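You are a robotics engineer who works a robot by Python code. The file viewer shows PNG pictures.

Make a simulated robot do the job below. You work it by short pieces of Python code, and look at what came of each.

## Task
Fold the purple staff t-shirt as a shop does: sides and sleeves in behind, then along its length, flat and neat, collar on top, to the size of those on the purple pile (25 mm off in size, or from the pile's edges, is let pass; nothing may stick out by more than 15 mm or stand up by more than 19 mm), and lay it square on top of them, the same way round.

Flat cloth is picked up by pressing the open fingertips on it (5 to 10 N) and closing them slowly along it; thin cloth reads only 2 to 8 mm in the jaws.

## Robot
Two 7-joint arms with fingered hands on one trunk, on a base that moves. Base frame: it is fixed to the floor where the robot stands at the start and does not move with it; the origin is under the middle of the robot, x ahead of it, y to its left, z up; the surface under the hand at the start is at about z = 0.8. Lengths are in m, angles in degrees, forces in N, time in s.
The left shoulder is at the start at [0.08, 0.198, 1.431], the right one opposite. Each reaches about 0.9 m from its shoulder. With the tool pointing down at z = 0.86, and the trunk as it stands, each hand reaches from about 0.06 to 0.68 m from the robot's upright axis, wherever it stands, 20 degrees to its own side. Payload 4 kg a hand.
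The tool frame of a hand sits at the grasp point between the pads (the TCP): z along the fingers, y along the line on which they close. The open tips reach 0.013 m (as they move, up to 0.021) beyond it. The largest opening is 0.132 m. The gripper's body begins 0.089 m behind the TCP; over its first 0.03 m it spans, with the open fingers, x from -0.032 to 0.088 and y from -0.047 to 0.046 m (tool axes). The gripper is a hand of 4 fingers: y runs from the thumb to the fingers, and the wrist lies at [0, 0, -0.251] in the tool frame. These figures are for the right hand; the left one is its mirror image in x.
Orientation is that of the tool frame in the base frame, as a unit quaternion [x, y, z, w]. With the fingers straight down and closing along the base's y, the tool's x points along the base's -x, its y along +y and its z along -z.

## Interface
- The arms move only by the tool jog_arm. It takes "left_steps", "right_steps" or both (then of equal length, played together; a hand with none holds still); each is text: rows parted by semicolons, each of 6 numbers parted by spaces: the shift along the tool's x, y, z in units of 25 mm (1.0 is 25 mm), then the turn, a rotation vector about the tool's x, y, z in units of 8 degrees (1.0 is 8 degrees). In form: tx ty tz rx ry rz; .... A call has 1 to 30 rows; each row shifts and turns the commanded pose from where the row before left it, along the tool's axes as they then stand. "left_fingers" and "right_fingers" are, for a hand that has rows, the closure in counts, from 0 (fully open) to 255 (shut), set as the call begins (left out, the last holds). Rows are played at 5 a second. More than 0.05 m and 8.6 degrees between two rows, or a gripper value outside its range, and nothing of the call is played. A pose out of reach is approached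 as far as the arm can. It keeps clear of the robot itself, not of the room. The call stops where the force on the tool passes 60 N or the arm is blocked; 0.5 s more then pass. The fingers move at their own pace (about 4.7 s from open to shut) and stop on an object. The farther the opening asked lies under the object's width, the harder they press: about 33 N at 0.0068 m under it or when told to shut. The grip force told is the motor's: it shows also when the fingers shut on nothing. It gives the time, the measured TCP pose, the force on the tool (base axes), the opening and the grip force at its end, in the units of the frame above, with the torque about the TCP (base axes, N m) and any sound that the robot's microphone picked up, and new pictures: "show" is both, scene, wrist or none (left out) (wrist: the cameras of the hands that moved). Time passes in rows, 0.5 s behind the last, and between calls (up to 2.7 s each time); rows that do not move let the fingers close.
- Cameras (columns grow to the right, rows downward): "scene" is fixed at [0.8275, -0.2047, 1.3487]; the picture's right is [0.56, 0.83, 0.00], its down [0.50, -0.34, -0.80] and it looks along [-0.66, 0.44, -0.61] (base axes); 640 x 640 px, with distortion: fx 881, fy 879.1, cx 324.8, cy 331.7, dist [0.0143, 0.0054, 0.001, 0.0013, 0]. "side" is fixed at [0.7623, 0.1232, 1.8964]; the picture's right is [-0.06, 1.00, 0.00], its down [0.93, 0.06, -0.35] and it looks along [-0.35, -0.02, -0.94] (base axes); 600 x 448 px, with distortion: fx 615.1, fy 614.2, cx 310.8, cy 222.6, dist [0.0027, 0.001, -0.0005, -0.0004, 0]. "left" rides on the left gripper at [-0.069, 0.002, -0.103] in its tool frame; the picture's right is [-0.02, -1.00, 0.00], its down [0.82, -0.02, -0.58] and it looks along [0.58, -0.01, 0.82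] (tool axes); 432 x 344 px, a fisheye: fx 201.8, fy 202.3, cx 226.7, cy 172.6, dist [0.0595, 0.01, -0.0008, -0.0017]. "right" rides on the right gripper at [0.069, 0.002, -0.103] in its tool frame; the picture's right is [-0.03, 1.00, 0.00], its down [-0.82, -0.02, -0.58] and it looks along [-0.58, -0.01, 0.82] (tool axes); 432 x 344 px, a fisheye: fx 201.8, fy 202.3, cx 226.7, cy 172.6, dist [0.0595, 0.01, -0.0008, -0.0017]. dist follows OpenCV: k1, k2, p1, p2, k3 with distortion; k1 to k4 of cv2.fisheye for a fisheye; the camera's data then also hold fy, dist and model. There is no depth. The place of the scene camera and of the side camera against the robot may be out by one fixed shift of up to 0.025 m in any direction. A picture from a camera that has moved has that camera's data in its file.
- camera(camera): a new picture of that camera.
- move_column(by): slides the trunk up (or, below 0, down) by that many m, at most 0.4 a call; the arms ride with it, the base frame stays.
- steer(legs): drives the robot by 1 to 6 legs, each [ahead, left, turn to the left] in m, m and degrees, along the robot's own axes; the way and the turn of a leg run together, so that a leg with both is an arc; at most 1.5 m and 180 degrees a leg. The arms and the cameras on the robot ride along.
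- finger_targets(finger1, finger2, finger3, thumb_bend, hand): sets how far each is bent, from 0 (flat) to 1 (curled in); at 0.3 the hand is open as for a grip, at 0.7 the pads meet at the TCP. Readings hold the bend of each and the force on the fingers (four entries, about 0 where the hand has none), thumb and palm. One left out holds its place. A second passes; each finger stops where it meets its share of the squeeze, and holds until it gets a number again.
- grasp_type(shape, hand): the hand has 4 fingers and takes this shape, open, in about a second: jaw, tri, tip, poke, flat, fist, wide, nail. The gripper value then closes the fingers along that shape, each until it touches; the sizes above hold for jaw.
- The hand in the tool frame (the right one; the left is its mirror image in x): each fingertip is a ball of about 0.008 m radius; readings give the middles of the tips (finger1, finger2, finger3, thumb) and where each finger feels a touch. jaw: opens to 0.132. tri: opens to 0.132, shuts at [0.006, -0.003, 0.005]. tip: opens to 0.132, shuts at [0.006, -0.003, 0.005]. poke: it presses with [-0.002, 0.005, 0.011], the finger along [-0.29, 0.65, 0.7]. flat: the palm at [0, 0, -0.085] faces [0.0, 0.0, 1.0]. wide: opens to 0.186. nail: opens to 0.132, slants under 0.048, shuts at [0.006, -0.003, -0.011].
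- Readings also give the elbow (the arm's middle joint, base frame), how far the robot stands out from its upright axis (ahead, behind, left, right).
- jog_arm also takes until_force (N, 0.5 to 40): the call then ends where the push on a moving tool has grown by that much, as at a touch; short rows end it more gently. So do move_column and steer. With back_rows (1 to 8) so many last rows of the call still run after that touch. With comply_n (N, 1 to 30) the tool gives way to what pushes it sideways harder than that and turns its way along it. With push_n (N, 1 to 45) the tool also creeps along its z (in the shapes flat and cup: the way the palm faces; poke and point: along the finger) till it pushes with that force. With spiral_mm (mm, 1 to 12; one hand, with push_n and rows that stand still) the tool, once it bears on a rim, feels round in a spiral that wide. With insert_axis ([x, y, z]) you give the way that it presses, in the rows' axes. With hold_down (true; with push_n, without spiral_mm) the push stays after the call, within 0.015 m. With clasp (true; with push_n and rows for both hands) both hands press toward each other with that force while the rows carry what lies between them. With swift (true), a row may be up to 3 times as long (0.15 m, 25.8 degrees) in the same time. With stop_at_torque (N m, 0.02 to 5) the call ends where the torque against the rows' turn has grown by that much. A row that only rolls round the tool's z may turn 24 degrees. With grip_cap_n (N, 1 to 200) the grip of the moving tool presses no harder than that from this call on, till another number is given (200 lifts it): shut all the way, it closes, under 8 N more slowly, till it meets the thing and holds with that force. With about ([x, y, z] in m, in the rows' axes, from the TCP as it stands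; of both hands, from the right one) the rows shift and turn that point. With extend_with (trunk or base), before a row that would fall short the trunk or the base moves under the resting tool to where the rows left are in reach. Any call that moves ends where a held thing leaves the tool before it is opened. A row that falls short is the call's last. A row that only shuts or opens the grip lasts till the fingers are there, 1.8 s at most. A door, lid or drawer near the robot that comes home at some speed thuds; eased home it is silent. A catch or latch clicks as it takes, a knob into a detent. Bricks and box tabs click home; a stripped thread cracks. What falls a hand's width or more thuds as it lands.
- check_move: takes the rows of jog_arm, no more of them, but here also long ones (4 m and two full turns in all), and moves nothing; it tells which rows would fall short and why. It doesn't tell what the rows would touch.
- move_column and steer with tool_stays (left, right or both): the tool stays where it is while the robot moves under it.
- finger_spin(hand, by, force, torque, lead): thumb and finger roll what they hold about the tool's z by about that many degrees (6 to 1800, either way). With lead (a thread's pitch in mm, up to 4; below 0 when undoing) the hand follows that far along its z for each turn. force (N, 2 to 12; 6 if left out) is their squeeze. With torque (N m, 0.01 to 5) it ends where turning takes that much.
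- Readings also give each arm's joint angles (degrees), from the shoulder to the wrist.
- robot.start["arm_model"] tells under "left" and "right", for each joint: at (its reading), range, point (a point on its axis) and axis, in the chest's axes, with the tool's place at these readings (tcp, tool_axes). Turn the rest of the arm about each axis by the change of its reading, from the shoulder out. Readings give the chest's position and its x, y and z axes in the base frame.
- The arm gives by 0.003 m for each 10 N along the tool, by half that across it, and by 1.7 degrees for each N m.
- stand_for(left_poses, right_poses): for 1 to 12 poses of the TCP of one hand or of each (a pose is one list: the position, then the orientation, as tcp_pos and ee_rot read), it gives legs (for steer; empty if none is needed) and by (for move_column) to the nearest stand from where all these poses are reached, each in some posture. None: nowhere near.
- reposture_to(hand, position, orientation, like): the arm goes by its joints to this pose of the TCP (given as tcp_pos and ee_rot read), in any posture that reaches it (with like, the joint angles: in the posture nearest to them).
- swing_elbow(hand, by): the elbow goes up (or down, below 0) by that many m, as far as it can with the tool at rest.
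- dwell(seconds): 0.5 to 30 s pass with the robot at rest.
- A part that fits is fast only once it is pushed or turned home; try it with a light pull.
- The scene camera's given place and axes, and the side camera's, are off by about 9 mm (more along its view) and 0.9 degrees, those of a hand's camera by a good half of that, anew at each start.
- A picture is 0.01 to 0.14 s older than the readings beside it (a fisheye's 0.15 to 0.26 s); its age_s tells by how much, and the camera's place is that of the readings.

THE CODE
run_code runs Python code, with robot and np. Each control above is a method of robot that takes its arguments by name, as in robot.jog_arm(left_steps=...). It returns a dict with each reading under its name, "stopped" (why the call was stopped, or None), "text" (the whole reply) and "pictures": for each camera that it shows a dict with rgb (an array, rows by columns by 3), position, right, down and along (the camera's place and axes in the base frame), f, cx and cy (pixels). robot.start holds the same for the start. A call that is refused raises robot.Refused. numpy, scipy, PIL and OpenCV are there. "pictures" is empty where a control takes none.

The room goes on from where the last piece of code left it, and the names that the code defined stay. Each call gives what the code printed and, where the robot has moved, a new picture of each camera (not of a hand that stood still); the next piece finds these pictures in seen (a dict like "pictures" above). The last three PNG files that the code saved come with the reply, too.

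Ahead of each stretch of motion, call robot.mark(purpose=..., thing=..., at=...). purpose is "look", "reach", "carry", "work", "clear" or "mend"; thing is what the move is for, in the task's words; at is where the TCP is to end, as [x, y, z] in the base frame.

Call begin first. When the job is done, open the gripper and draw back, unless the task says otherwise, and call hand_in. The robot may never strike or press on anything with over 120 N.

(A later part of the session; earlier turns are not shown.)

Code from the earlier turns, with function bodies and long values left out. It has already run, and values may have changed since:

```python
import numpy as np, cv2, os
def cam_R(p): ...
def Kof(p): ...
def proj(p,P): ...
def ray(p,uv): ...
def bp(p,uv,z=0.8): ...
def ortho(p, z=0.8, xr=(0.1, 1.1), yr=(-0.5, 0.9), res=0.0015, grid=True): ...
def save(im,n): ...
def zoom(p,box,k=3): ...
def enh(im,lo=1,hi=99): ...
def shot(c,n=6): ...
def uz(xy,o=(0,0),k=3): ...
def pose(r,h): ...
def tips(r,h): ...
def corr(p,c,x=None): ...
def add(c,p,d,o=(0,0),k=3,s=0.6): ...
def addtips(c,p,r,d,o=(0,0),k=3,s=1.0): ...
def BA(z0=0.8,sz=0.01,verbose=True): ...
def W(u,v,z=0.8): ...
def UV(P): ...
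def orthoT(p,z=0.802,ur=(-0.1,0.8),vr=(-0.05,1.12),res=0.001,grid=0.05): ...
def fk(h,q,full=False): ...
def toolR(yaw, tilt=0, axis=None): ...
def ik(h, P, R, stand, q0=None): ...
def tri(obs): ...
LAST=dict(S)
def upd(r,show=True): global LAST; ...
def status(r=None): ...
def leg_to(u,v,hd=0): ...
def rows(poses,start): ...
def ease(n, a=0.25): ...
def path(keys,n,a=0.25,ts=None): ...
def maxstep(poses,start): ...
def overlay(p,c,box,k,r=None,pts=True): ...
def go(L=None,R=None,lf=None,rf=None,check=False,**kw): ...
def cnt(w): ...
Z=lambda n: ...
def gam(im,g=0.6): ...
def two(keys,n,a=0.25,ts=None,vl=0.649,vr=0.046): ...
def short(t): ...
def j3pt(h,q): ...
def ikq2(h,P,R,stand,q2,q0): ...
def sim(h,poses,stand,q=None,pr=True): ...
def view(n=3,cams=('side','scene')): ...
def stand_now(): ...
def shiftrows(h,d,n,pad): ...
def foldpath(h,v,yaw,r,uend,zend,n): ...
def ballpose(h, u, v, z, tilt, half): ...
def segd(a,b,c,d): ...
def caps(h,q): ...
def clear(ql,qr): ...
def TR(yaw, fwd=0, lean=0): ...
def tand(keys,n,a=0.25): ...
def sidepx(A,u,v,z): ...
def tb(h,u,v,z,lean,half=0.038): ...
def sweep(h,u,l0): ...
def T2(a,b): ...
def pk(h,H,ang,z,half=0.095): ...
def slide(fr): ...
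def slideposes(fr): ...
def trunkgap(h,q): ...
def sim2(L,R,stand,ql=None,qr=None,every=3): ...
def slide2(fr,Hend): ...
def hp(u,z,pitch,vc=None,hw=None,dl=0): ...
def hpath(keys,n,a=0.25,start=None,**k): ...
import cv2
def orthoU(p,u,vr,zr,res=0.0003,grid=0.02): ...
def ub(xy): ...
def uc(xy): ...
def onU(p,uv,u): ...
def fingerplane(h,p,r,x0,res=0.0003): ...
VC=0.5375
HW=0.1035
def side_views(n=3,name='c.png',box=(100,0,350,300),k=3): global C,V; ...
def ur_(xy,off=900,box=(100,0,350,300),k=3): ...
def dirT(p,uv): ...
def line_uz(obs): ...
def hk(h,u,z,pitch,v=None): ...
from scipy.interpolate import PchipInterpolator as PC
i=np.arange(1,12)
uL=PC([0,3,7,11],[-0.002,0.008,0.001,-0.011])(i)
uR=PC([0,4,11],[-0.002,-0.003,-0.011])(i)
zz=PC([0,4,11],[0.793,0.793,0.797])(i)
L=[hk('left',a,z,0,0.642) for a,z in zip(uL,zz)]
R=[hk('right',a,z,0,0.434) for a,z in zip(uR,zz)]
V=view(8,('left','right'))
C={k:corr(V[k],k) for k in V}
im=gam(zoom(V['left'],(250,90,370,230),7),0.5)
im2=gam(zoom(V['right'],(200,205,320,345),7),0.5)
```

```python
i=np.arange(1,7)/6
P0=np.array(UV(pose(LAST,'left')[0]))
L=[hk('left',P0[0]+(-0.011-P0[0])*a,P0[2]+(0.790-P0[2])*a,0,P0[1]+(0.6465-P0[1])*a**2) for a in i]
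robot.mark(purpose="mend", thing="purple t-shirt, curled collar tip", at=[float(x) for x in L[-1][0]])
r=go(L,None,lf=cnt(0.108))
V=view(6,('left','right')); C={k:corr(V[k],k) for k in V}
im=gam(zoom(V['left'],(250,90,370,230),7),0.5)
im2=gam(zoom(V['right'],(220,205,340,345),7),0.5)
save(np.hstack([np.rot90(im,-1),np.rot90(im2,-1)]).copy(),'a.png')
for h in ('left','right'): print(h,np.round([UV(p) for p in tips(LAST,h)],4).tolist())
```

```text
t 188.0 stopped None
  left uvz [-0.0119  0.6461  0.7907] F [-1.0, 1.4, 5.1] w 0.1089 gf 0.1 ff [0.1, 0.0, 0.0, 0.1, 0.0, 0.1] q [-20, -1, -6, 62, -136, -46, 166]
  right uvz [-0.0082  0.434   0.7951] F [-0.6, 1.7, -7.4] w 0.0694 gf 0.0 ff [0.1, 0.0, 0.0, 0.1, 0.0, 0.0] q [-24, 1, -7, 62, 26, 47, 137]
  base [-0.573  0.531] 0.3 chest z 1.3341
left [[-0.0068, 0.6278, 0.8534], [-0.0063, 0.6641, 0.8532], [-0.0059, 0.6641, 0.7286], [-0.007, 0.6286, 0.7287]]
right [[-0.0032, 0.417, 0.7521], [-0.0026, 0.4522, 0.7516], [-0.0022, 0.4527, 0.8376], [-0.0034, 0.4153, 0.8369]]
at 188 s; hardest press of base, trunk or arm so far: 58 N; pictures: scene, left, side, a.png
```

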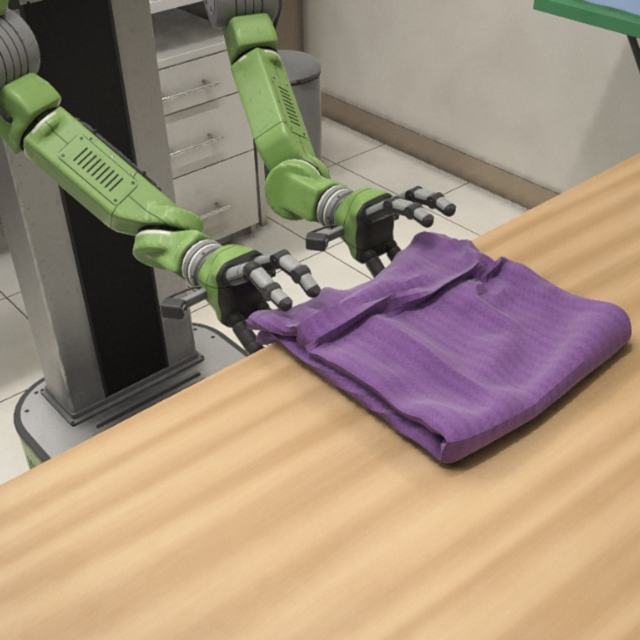

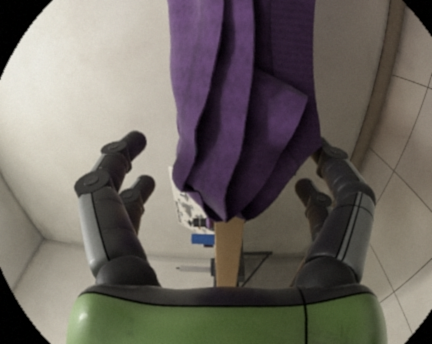

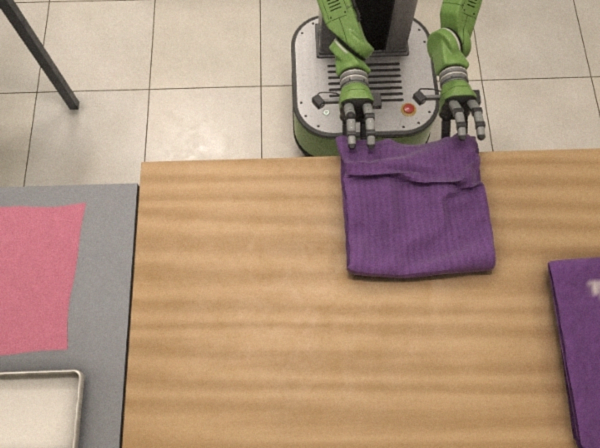

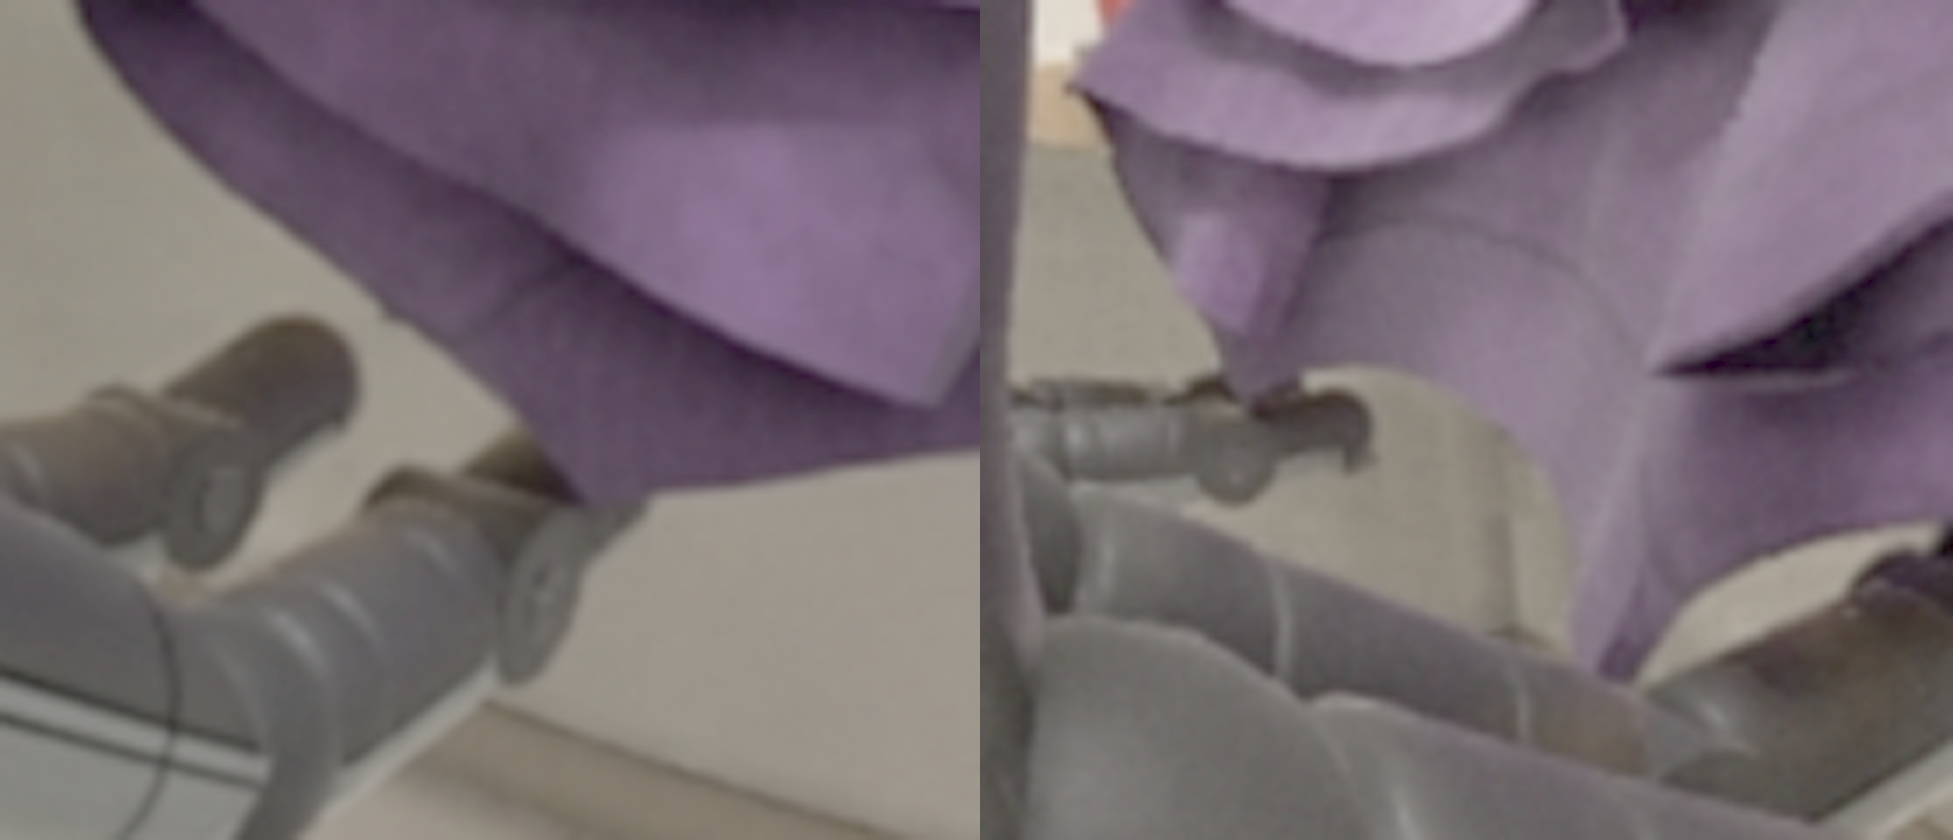

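```python
uL=[-0.0105,-0.0095,-0.011,-0.015,-0.020,-0.0245,-0.028,-0.030]; zL=[0.7907,0.791,0.792,0.7935,0.795,0.7965,0.798,0.799]
uR=np.linspace(-0.0082,-0.022,9)[1:]; zR=np.linspace(0.7951,0.803,9)[1:]
L=[hk('left',a,z,0,0.6463) for a,z in zip(uL,zL)]; R=[hk('right',a,z,0,0.434) for a,z in zip(uR,zR)]
robot.mark(purpose="reach", thing="purple t-shirt, overhanging collar and hem end", at=[float(x) for x in hk('left',-0.018,0.812,8,0.645)[0]])
r=go(L,R,lf=cnt(0.07))
side_views(5)
im=gam(zoom(V['left'],(230,90,350,230),7),0.5)
im2=gam(zoom(V['right'],(210,185,330,325),7),0.5)
save(np.hstack([np.rot90(im,-1),np.rot90(im2,-1)]).copy(),'a.png')
for h in ('left','right'): print(h,np.round([UV(p) for p in tips(LAST,h)],4).tolist())
```

```text
t 190.0 stopped None
  left uvz [-0.0303  0.646   0.7992] F [-0.7, 1.4, 4.3] w 0.0703 gf 0.0 ff [0.0, 0.1, 0.0, 0.0, 0.0, 0.0] q [-21, -6, -5, 68, -133, -45, 163]
  right uvz [-0.0213  0.4339  0.8032] F [-2.8, 1.7, -7.0] w 0.0694 gf 0.0 ff [0.0, 0.0, 0.1, 0.0, 0.1, 0.1] q [-25, -3, -6, 67, 29, 46, 134]
  base [-0.573  0.531] 0.3 chest z 1.3341
left [[-0.0249, 0.6277, 0.8419], [-0.0254, 0.6635, 0.8425], [-0.024, 0.6639, 0.7563], [-0.024, 0.6282, 0.7562]]
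right [[-0.0162, 0.4169, 0.7602], [-0.0156, 0.4521, 0.7598], [-0.0154, 0.4524, 0.8458], [-0.0166, 0.415, 0.845]]
at 190 s; hardest press of base, trunk or arm so far: 58 N; pictures: scene, right, left, side, c.png, a.png
```

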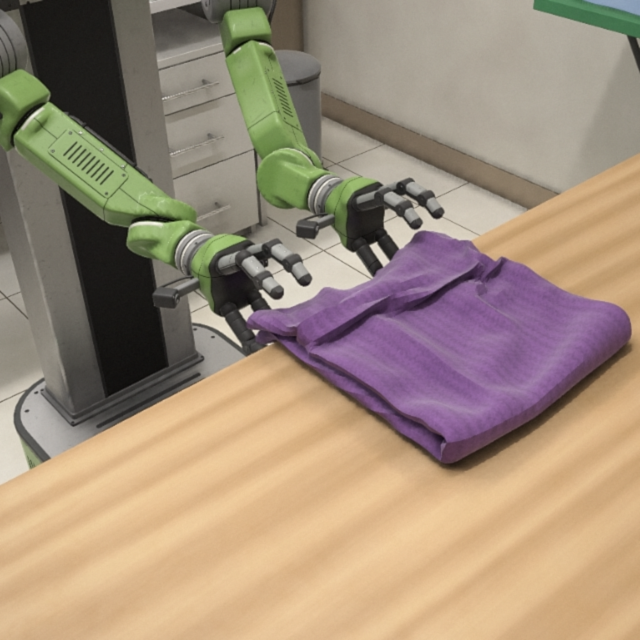

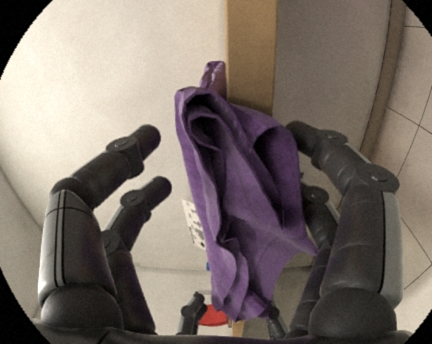

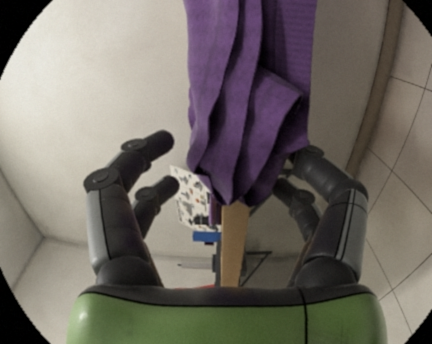

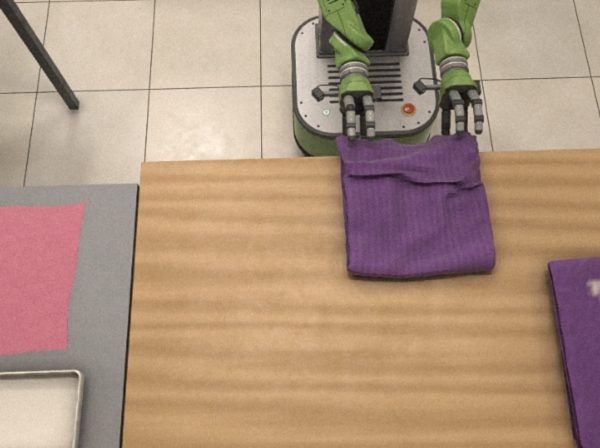

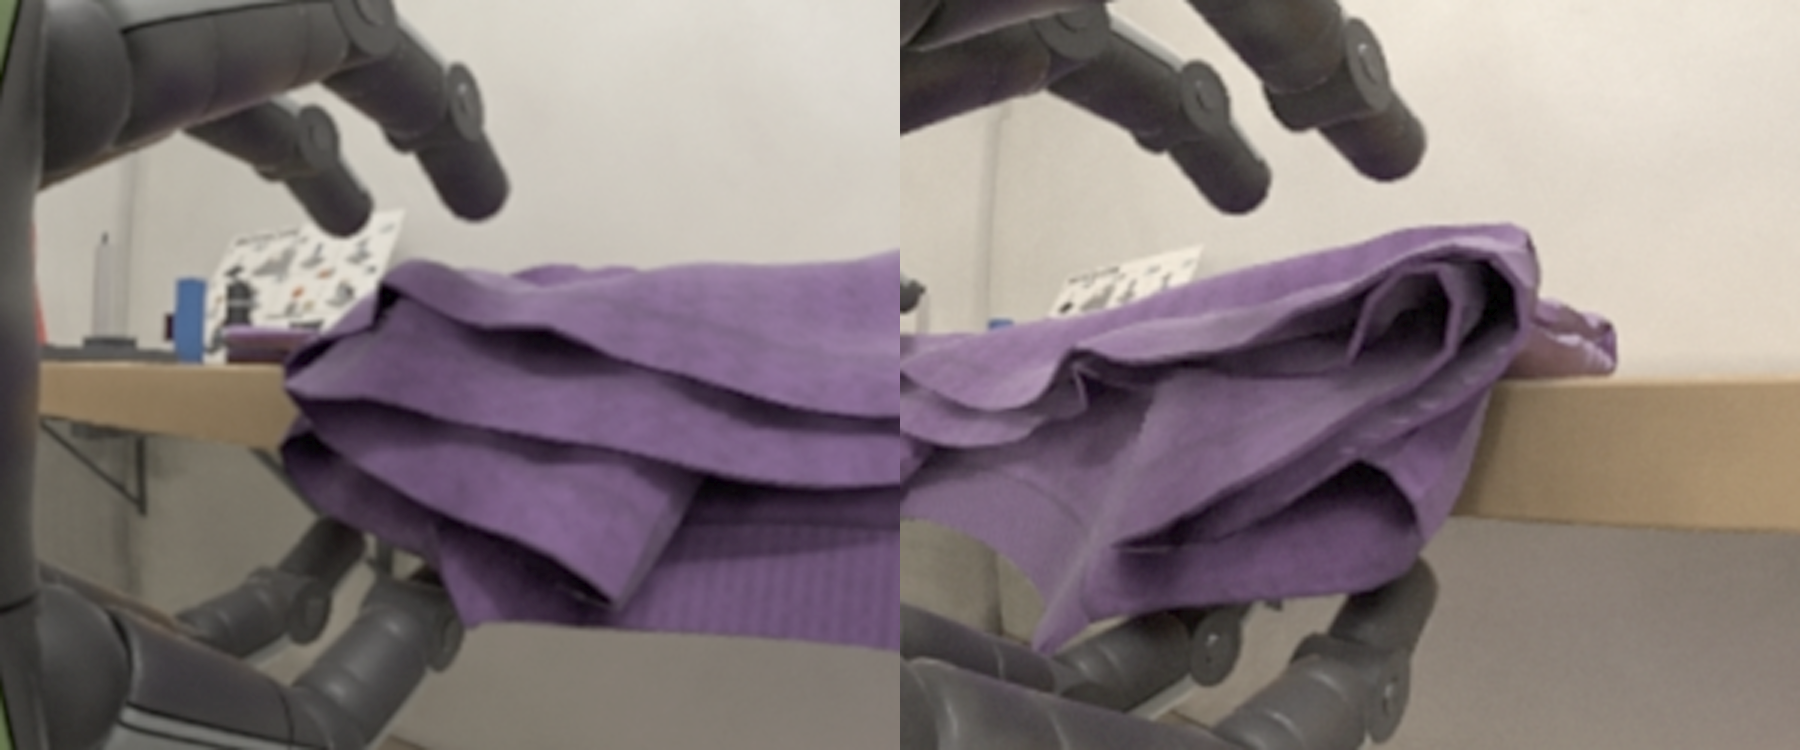

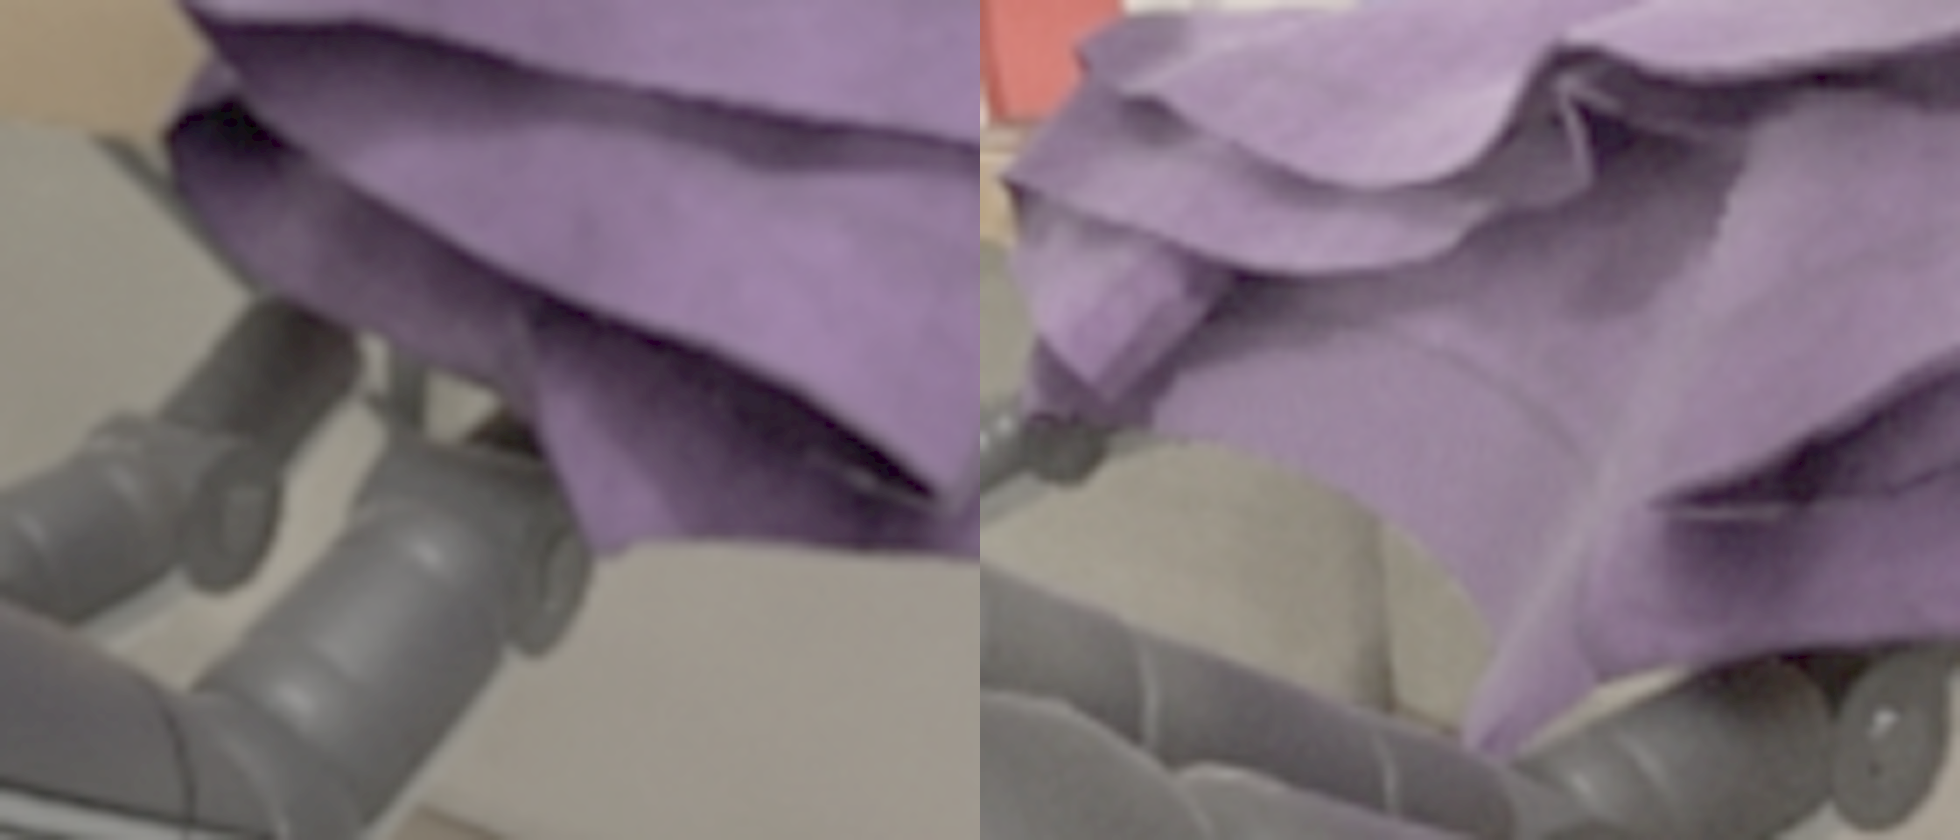

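```python
i=np.arange(1,15)
uL=PC([0,3,6,8,9,14],[-0.0303,-0.0205,-0.0185,-0.0135,-0.012,-0.012])(i); uR=PC([0,3,6,8,9,14],[-0.0213,-0.0205,-0.0185,-0.0135,-0.012,-0.012])(i)
zL=PC([0,3,6,8,14],[0.7992,0.804,0.821,0.827,0.827])(i); zR=PC([0,3,6,8,14],[0.8032,0.807,0.821,0.827,0.827])(i)
pp=PC([0,3,8,14],[0,3,10,10])(i); vL=PC([0,3,8,14],[0.646,0.6455,0.643,0.643])(i)
L=[hk('left',a,z,p,v) for a,z,p,v in zip(uL,zL,pp,vL)]; R=[hk('right',a,z,p,0.434) for a,z,p in zip(uR,zR,pp)]
r=go(L,R,lf=255,rf=255)
side_views(5)
for h in ('left','right'): print(h,np.round([UV(p) for p in tips(LAST,h)],4).tolist())
```

```text
t 193.3 stopped None
  left uvz [-0.0122  0.6428  0.8264] F [-2.2, 2.8, 3.8] w 0.0 gf 33.3 ff [0.0, 0.0, 0.1, 0.0, 0.0, 0.0] q [-20, -15, 7, 80, -105, -24, 122]
  right uvz [-0.0131  0.4338  0.8265] F [-4.8, 0.8, -5.8] w 0.0 gf 33.0 ff [0.0, 0.0, 0.0, 0.0, 0.1, 0.0] q [-24, -13, 4, 81, 67, 28, 105]
  base [-0.573  0.531] 0.3 chest z 1.3341
left [[-0.0053, 0.6256, 0.8363], [-0.0052, 0.6607, 0.8351], [-0.0071, 0.6596, 0.8187], [-0.0079, 0.6242, 0.8186]]
right [[-0.0099, 0.4162, 0.8143], [-0.0097, 0.4522, 0.8158], [-0.0056, 0.4513, 0.8339], [-0.0067, 0.4149, 0.8319]]
at 195 s; hardest press of base, trunk or arm so far: 58 N; pictures: scene, right, left, side, c.png
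```

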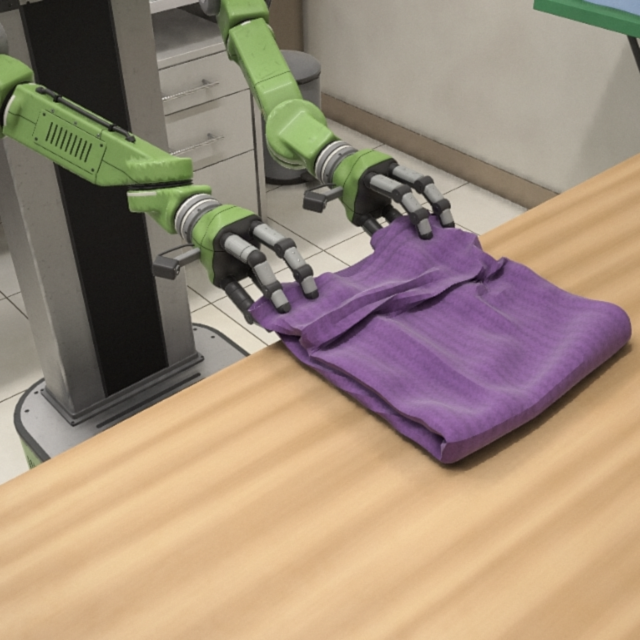

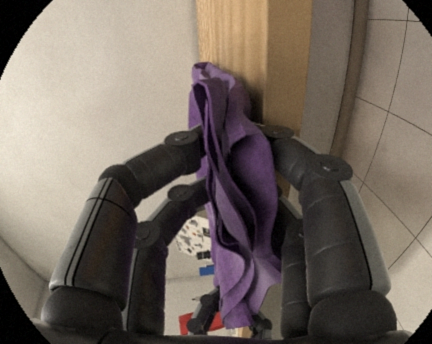

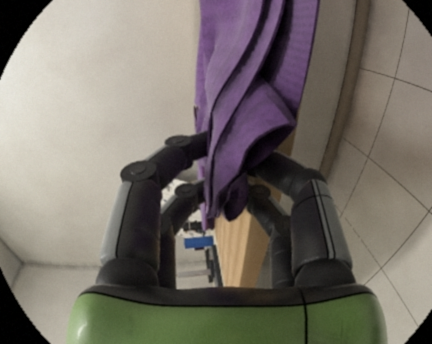

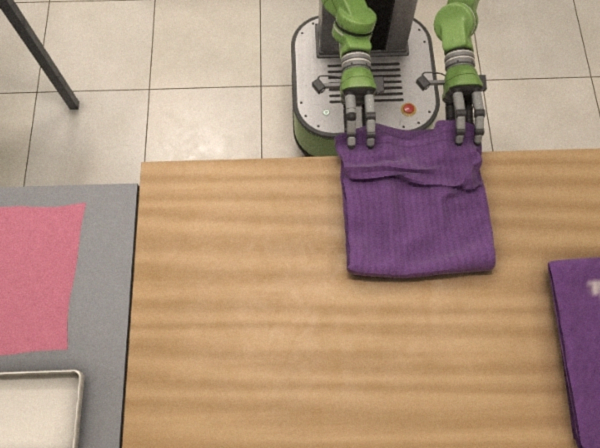

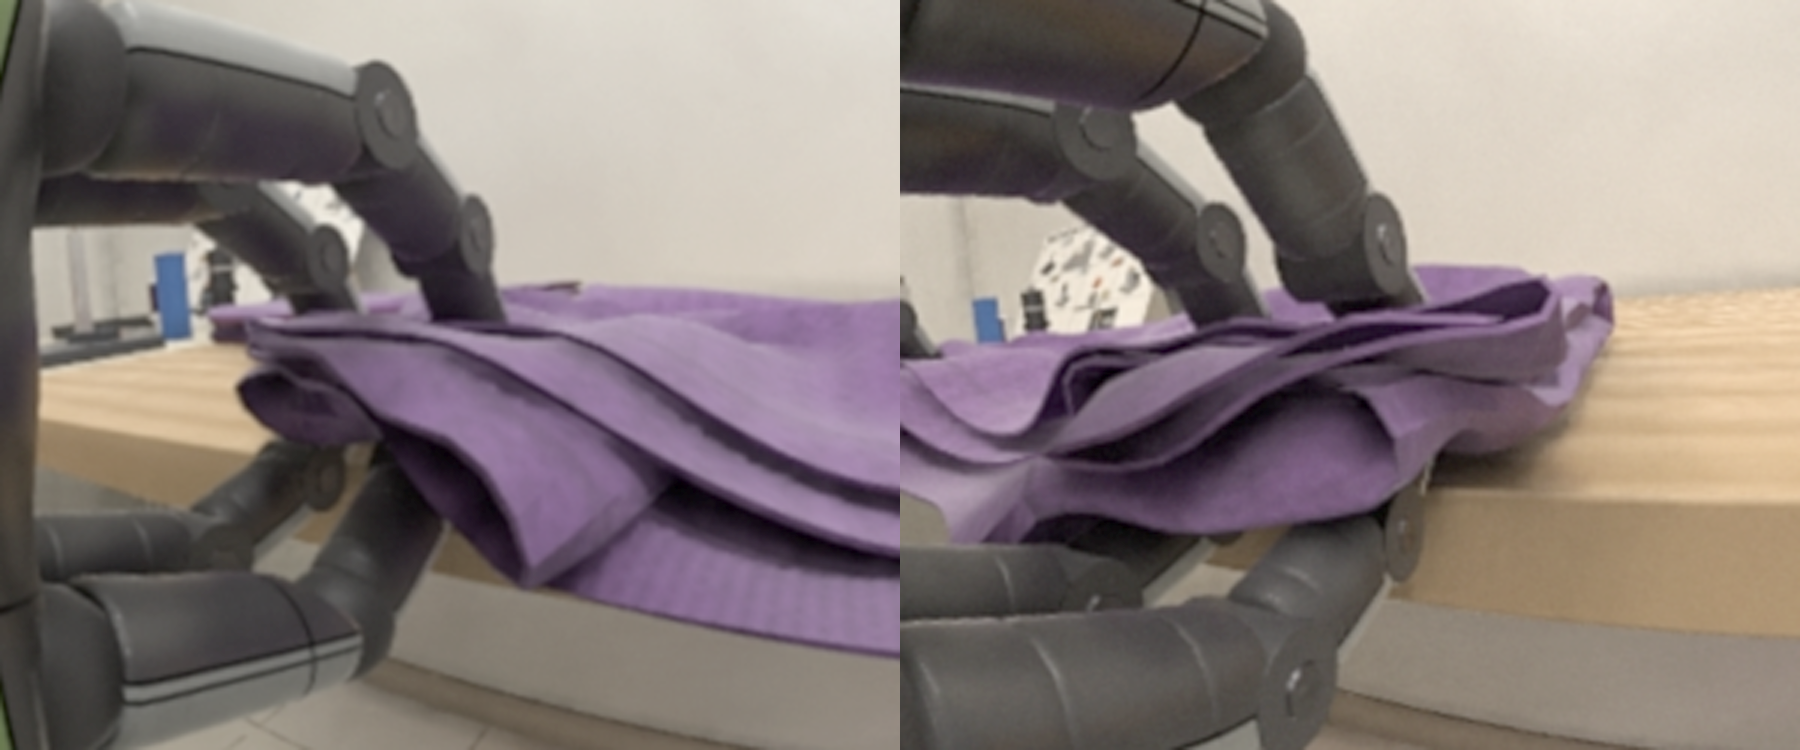

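```python
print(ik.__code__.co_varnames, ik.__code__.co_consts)
ql0=np.array(LAST['left_joint angles']); qr0=np.array(LAST['right_joint angles'])
print(ik('left',*pose(LAST,'left'),stand_now(),ql0))
def runq(L,R,stand,ql,qr):
    out=[]
    for a,b in zip(L,R):
        ql,e1,f1=ik('left',a[0],a[1],stand,ql); qr,e2,f2=ik('right',b[0],b[1],stand,qr)
        out.append((ql,qr,max(e1,e2),clear(ql,qr),min(trunkgap('left',ql),trunkgap('right',qr))))
    return out
def seq(keys,n,vc,hw=0.1045):
    K=[hp(u,z,p,vc,hw) for u,z,p in keys]
    return path([k[0] for k in K],n,0.01),path([k[1] for k in K],n,0.01)
import time; t0=time.time()
st=stand_now()
for ch in (1.334,1.42):
  for r0,p0 in ((0.33,90),(0.33,70),(0.38,90),(0.38,70),(0.38,50),(0.45,70),(0.45,50)):
    dz=ch-1.334
    L,R=seq([(-0.012,0.827,10),(-0.03,0.98,(10+p0)/2),(st[0]+r0,1.17-dz,p0)],10,0.5383)
    o=runq(L,R,st,ql0,qr0)
    print(ch,r0,p0,np.round(o[-1][0]).astype(int).tolist(),np.round(o[-1][1]).astype(int).tolist(),'err',round(max(x[2] for x in o),4),min(x[3] for x in o),min(x[4] for x in o))
print(time.time()-t0)
```

```text
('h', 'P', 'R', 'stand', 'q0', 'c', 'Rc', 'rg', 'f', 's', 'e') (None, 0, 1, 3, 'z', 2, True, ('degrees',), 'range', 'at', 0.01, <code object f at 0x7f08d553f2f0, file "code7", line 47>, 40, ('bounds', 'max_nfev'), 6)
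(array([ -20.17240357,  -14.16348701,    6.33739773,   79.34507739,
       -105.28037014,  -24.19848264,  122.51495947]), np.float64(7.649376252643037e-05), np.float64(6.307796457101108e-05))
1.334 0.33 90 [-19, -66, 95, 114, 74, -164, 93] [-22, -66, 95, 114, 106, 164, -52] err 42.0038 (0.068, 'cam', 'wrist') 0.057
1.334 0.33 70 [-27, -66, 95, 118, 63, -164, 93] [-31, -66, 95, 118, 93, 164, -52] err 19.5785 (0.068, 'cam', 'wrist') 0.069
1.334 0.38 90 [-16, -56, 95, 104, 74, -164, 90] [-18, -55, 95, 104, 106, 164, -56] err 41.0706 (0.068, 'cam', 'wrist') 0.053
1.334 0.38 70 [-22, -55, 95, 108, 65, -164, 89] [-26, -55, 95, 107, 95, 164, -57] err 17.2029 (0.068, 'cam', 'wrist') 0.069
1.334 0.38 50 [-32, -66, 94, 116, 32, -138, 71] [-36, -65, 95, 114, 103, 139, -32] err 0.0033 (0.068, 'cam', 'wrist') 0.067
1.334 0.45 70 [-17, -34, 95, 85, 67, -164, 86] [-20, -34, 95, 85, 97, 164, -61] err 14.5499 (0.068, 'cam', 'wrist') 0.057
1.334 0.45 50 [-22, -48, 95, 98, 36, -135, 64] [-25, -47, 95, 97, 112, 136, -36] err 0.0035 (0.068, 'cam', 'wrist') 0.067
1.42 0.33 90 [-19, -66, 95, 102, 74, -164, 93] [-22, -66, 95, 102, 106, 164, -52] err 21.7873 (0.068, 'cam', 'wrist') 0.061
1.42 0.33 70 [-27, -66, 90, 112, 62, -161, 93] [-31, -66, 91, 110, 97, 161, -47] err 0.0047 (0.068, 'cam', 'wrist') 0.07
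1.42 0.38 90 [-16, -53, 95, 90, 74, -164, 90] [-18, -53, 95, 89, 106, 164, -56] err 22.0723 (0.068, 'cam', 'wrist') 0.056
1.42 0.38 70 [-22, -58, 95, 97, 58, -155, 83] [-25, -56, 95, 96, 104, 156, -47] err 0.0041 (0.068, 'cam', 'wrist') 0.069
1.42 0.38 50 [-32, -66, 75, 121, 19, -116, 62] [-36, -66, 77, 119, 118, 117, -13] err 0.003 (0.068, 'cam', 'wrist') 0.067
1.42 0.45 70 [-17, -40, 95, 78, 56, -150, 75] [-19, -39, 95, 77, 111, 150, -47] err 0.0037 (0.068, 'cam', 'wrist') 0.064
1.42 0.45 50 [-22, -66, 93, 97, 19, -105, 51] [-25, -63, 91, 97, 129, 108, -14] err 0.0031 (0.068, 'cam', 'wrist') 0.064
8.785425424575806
at 195 s; hardest press of base, trunk or arm so far: 58 N; pictures: none, as the robot has not moved
```

```python
def rep(tag,o):
    print(tag,np.round(o[-1][0]).astype(int).tolist(),np.round(o[-1][1]).astype(int).tolist(),'err',round(max(x[2] for x in o),4),min(x[3] for x in o),min(x[4] for x in o))
st=stand_now()
for ch in (1.39,1.425):
  dz=ch-1.334
  L,R=seq([(-0.012,0.827+dz,10),(0.03,1.05,32),(0.09,1.15,52)],8,0.5383)
  o=runq(L,R,(st[0],st[1],st[2],ch),ql0,qr0); rep(('lift',ch),o)
  for ub_ in (-0.12,-0.09,-0.06):
    r0=0.215-ub_
    L,R=seq([(0.09,1.15,52),(st[0]+r0,1.15,52)],8,0.5383)
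    o1=runq(L,R,(st[0],st[1],st[2],ch),o[-1][0],o[-1][1]); rep(('  in',ub_),o1)
    s2=(ub_,0.8915,0.3,ch)
    L,R=seq([(0.215,1.15,52),(0.28,1.09,60),(0.40,0.99,80),(0.48,0.90,97),(0.52,0.865,105)],10,0.899)
    o2=runq(L,R,s2,o1[-1][0],o1[-1][1]); rep(('  lay',ub_),o2)
    L,R=seq([(0.52,0.865,105),(0.58,0.88,90),(0.61,0.93,80)],5,0.899)
    o3=runq(L,R,s2,o2[-1][0],o2[-1][1]); rep(('  rel',ub_),o3)
```

```text
('lift', 1.39) [-12, -7, 92, 31, 21, -94, 39] [-13, -3, 79, 47, 140, 103, -21] err 0.003 (0.068, 'cam', 'wrist') 0.052
('  in', -0.12) [-40, -66, 70, 132, 23, -130, 74] [-45, -66, 72, 129, 105, 132, -17] err 0.0013 (0.068, 'cam', 'wrist') 0.049
('  lay', -0.12) [-8, 65, -12, 19, 31, -96, 36] [-9, 65, -12, 19, 154, 95, -20] err 15.5464 (0.068, 'cam', 'wrist') 0.054
('  rel', -0.12) [-8, 71, -12, 19, 21, -79, 31] [-9, 71, -12, 19, 156, 79, -13] err 15.6662 (0.069, 'cam', 'wrist') 0.207
('  in', -0.09) [-50, -66, 63, 139, 22, -137, 85] [-55, -66, 67, 135, 94, 139, -17] err 0.002 (0.068, 'cam', 'wrist') 0.051
('  lay', -0.09) [-8, 65, -12, 19, 33, -100, 39] [-9, 65, -12, 19, 152, 100, -22] err 6.4412 (0.068, 'cam', 'wrist') 0.05
('  rel', -0.09) [-9, 49, 1, 43, 29, -100, 39] [-10, 49, 1, 42, 148, 99, -21] err 6.1302 (0.068, 'cam', 'wrist') 0.187
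('  in', -0.06) [-64, -66, 58, 144, 24, -148, 102] [-68, -66, 62, 140, 78, 152, -19] err 0.0044 (0.068, 'cam', 'wrist') 0.053
('  lay', -0.06) [-9, 50, 2, 26, 40, -114, 46] [-10, 51, 0, 28, 145, 114, -28] err 0.0083 (0.068, 'cam', 'wrist') 0.055
('  rel', -0.06) [-9, 36, 12, 50, 33, -107, 43] [-10, 37, 11, 51, 144, 107, -24] err 0.0005 (0.068, 'cam', 'wrist') 0.167
('lift', 1.425) [-12, -11, 93, 28, 18, -87, 36] [-13, -5, 76, 48, 142, 97, -18] err 0.003 (0.068, 'cam', 'wrist') 0.051
('  in', -0.12) [-40, -66, 62, 132, 17, -119, 71] [-45, -66, 65, 129, 112, 122, -8] err 0.0012 (0.068, 'cam', 'wrist') 0.052
('  lay', -0.12) [-8, 62, -12, 19, 28, -89, 33] [-9, 62, -12, 19, 156, 88, -17] err 21.2866 (0.068, 'cam', 'wrist') 0.056
('  rel', -0.12) [-8, 67, -12, 19, 19, -73, 29] [-9, 67, -12, 19, 158, 73, -10] err 21.6918 (0.072, 'cam', 'wrist') 0.204
('  in', -0.09) [-50, -66, 56, 139, 16, -125, 81] [-55, -66, 59, 136, 103, 128, -5] err 0.0019 (0.068, 'cam', 'wrist') 0.052
('  lay', -0.09) [-8, 62, -12, 19, 30, -93, 35] [-9, 62, -12, 19, 155, 93, -19] err 11.9315 (0.068, 'cam', 'wrist') 0.051
('  rel', -0.09) [-9, 52, -3, 35, 25, -89, 35] [-10, 53, -3, 35, 152, 89, -16] err 11.7599 (0.068, 'cam', 'wrist') 0.191
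('  in', -0.06) [-64, -66, 50, 145, 15, -135, 97] [-68, -66, 54, 140, 90, 139, -4] err 0.0036 (0.068, 'cam', 'wrist') 0.051
('  lay', -0.06) [-9, 61, -12, 19, 32, -97, 38] [-10, 61, -12, 19, 153, 97, -20] err 3.0417 (0.068, 'cam', 'wrist') 0.054
('  rel', -0.06) [-9, 40, 2, 51, 29, -100, 40] [-10, 40, 2, 50, 147, 100, -20] err 2.4317 (0.068, 'cam', 'wrist') 0.173
at 195 s; hardest press of base, trunk or arm so far: 58 N; pictures: none, as the robot has not moved
```

```python
ch=1.334; st=stand_now()
L,R=seq([(-0.012,0.827,10),(0.0,0.95,25),(0.02,1.07,42),(0.035,1.15,52)],10,0.5383)
o=runq(L,R,st,ql0,qr0); rep('lift',o)
s1=(0.215-(0.035-st[0]),0.892,0.3,ch); print(s1)
L,R=seq([(0.215,1.15,52),(0.27,1.10,57),(0.35,1.035,68)],5,0.899)
o1=runq(L,R,s1,o[-1][0],o[-1][1]); rep('lay1',o1)
q1,q2=o1[-1][:2]; oo=[]
for ub_ in np.linspace(s1[0],-0.04,8):
    x=runq([L[-1]],[R[-1]],(ub_,0.892,0.3,ch),q1,q2); q1,q2=x[-1][:2]; oo+=x
rep('roll',oo)
s2=(-0.04,0.892,0.3,ch)
L,R=seq([(0.35,1.035,68),(0.42,0.97,84),(0.48,0.90,99),(0.52,0.865,108)],8,0.899)
o2=runq(L,R,s2,q1,q2); rep('lay2',o2)
for x in o2: print(np.round(x[0]).astype(int).tolist(),np.round(x[1]).astype(int).tolist(),round(x[2],3))
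L,R=seq([(0.52,0.865,108),(0.58,0.88,90),(0.61,0.93,80)],5,0.899)
o3=runq(L,R,s2,o2[-1][0],o2[-1][1]); rep('rel',o3)
```

```text
lift [-13, -15, 95, 50, 30, -114, 47] [-15, -14, 93, 52, 133, 115, -27] err 0.0031 (0.068, 'cam', 'wrist') 0.049
(np.float64(-0.39274689355700076), 0.892, 0.3, 1.334)
lay1 [-9, 38, 49, 18, 27, -99, 39] [-10, 38, 47, 20, 145, 101, -21] err 0.0013 (0.068, 'cam', 'wrist') 0.083
roll [-22, -65, 93, 95, 38, -128, 64] [-25, -63, 93, 94, 124, 130, -26] err 0.0013 (0.068, 'cam', 'wrist') 0.049
lay2 [-9, 35, 33, 16, 49, -128, 55] [-10, 35, 33, 16, 137, 128, -36] err 0.0026 (0.068, 'cam', 'wrist') 0.053
[-18, -56, 95, 81, 42, -131, 64] [-21, -55, 95, 81, 125, 132, -30] 0.001
[-16, -46, 95, 68, 46, -134, 64] [-18, -45, 94, 68, 126, 134, -33] 0.001
[-14, -35, 92, 56, 49, -136, 64] [-16, -34, 91, 56, 127, 136, -36] 0.001
[-13, -24, 87, 46, 51, -137, 64] [-14, -23, 86, 46, 128, 137, -38] 0.001
[-12, -12, 79, 37, 52, -137, 63] [-13, -11, 78, 38, 129, 137, -39] 0.001
[-11, 1, 69, 29, 52, -136, 61] [-12, 1, 68, 30, 131, 136, -39] 0.001
[-10, 16, 55, 22, 51, -133, 59] [-11, 16, 55, 22, 133, 134, -38] 0.001
[-9, 35, 33, 16, 49, -128, 55] [-10, 35, 33, 16, 137, 128, -36] 0.003
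rel [-10, 22, 43, 39, 37, -115, 47] [-10, 22, 44, 38, 140, 115, -27] err 0.0003 (0.068, 'cam', 'wrist') 0.141
at 195 s; hardest press of base, trunk or arm so far: 58 N; pictures: none, as the robot has not moved
```

```python
VC=0.5383; HW=0.1055
L,R=hpath([(-0.004,0.93,24),(0.018,1.06,42),(0.035,1.15,52)],22)
print(maxstep(L,pose(LAST,'left')))
sim2(L,R,stand_now(),every=3)
t=go(L,R,check=True); print(short(t))
if 'every row is in reach' in t:
    robot.mark(purpose="carry", thing="folded purple t-shirt", at=[float(x) for x in L[-1][0]])
    r=go(L,R)
    side_views(3,box=(60,0,400,344),k=2)
```

```text
(np.float64(0.01817694187769925), np.float64(2.4770324729078084))
   0 [-20, -16, 8, 80, -101, -23, 118] 0 [-23, -14, 6, 81, 71, 27, 101] 0 (0.068, 'cam', 'wrist') (0.073, 0.079)
   3 [-20, -29, 32, 76, -70, -22, 85] 0 [-22, -24, 22, 83, 101, 27, 71] 0 (0.069, 'cam', 'wrist') (0.063, 0.066)
   6 [-19, -44, 61, 70, -33, -30, 53] 0 [-21, -34, 43, 84, 131, 38, 33] 0 (0.07, 'cam', 'wrist') (0.072, 0.073)
   9 [-17, -49, 76, 70, -10, -47, 39] 0 [-19, -37, 56, 85, 142, 56, 11] 0 (0.071, 'cam', 'wrist') (0.07, 0.07)
   12 [-16, -46, 88, 67, 4, -67, 36] 0 [-18, -34, 68, 82, 142, 77, -4] 0 (0.07, 'cam', 'wrist') (0.064, 0.063)
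   15 [-14, -37, 95, 60, 15, -87, 38] 0 [-16, -27, 79, 73, 139, 96, -15] 0 (0.07, 'cam', 'wrist') (0.055, 0.054)
   18 [-13, -22, 95, 55, 25, -106, 44] 0 [-15, -18, 87, 62, 134, 111, -24] 0 (0.07, 'cam', 'wrist') (0.055, 0.066)
   21 [-13, -15, 95, 50, 30, -114, 47] 0 [-15, -12, 89, 55, 131, 117, -28] 0 (0.07, 'cam', 'wrist') (0.068, 0.075)
   worst arms 0.068 trunk 0.048
every row is in reach
t 203.8 stopped None
  left uvz [0.0352 0.6441 1.1499] F [0.6, 1.7, 1.3] w 0.0 gf 33.1 ff [0.0, 0.0, 0.1, 0.0, 0.1, 0.0] q [-13, -10, 82, 64, 34, -122, 51]
  right uvz [0.0355 0.4323 1.1504] F [-2.0, 1.2, -2.3] w 0.0 gf 32.7 ff [0.0, 0.0, 0.0, 0.1, 0.0, 0.0] q [-15, -9, 81, 64, 128, 123, -32]
  base [-0.573  0.531] 0.3 chest z 1.3353
at 205 s; hardest press of base, trunk or arm so far: 58 N; pictures: scene, right, left, side, c.png
```

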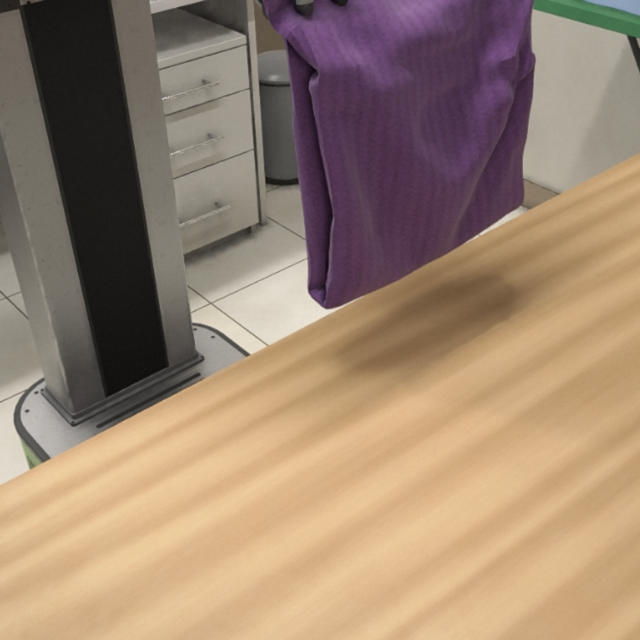

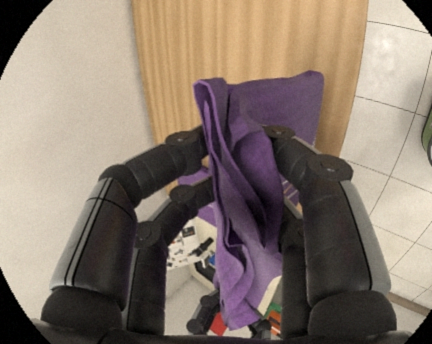

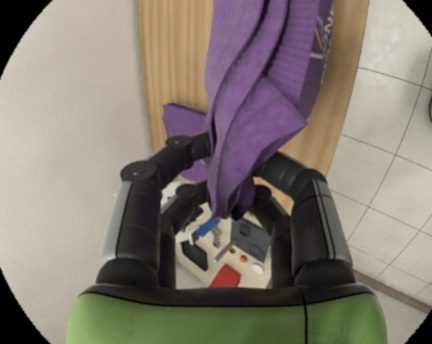

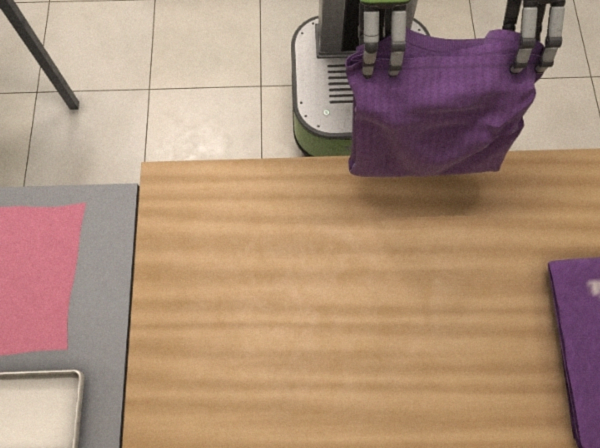

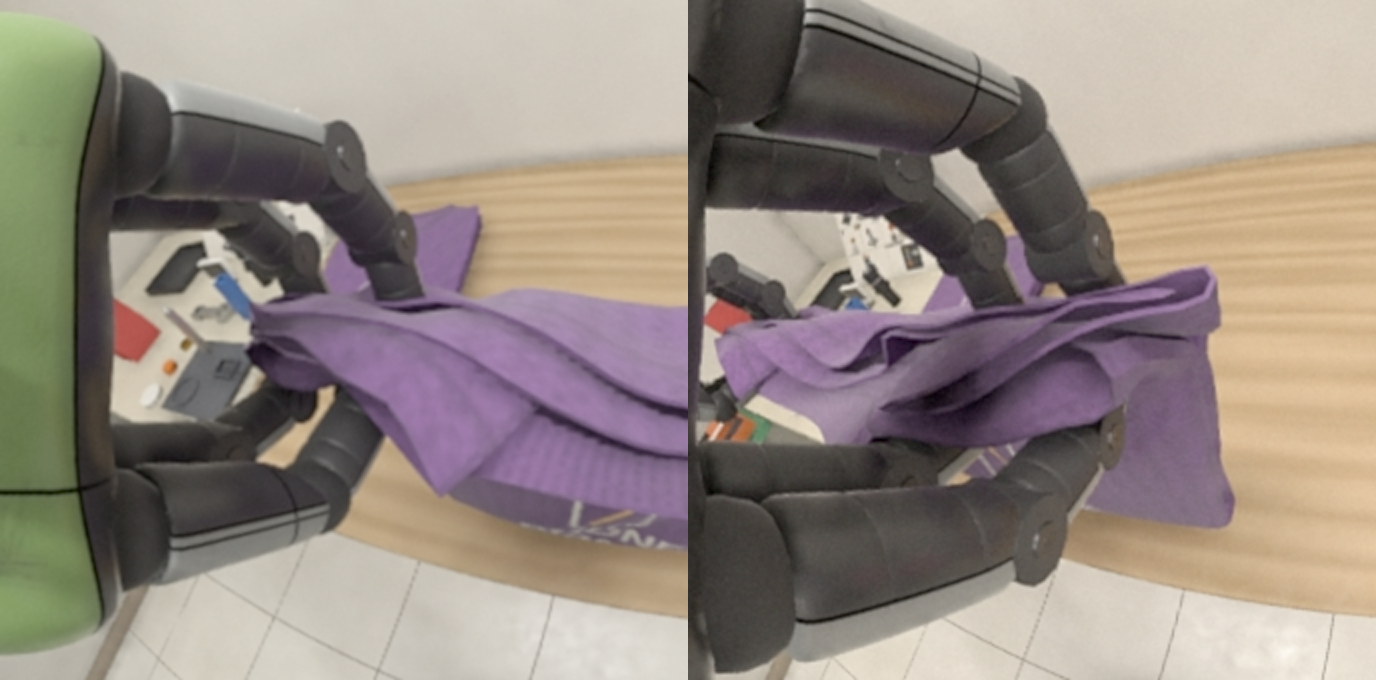

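```python
V=view(6,('side','scene','left','right')); C={k:corr(V[k],k) for k in V}; VH=V; CH=C
save(gam(zoom(V['scene'],(240,0,560,330),3),0.75),'a.png')
save(gam(zoom(V['side'],(330,0,580,200),5),0.7),'b.png')
```

```text
at 207 s; hardest press of base, trunk or arm so far: 58 N; pictures: a.png, b.png
```

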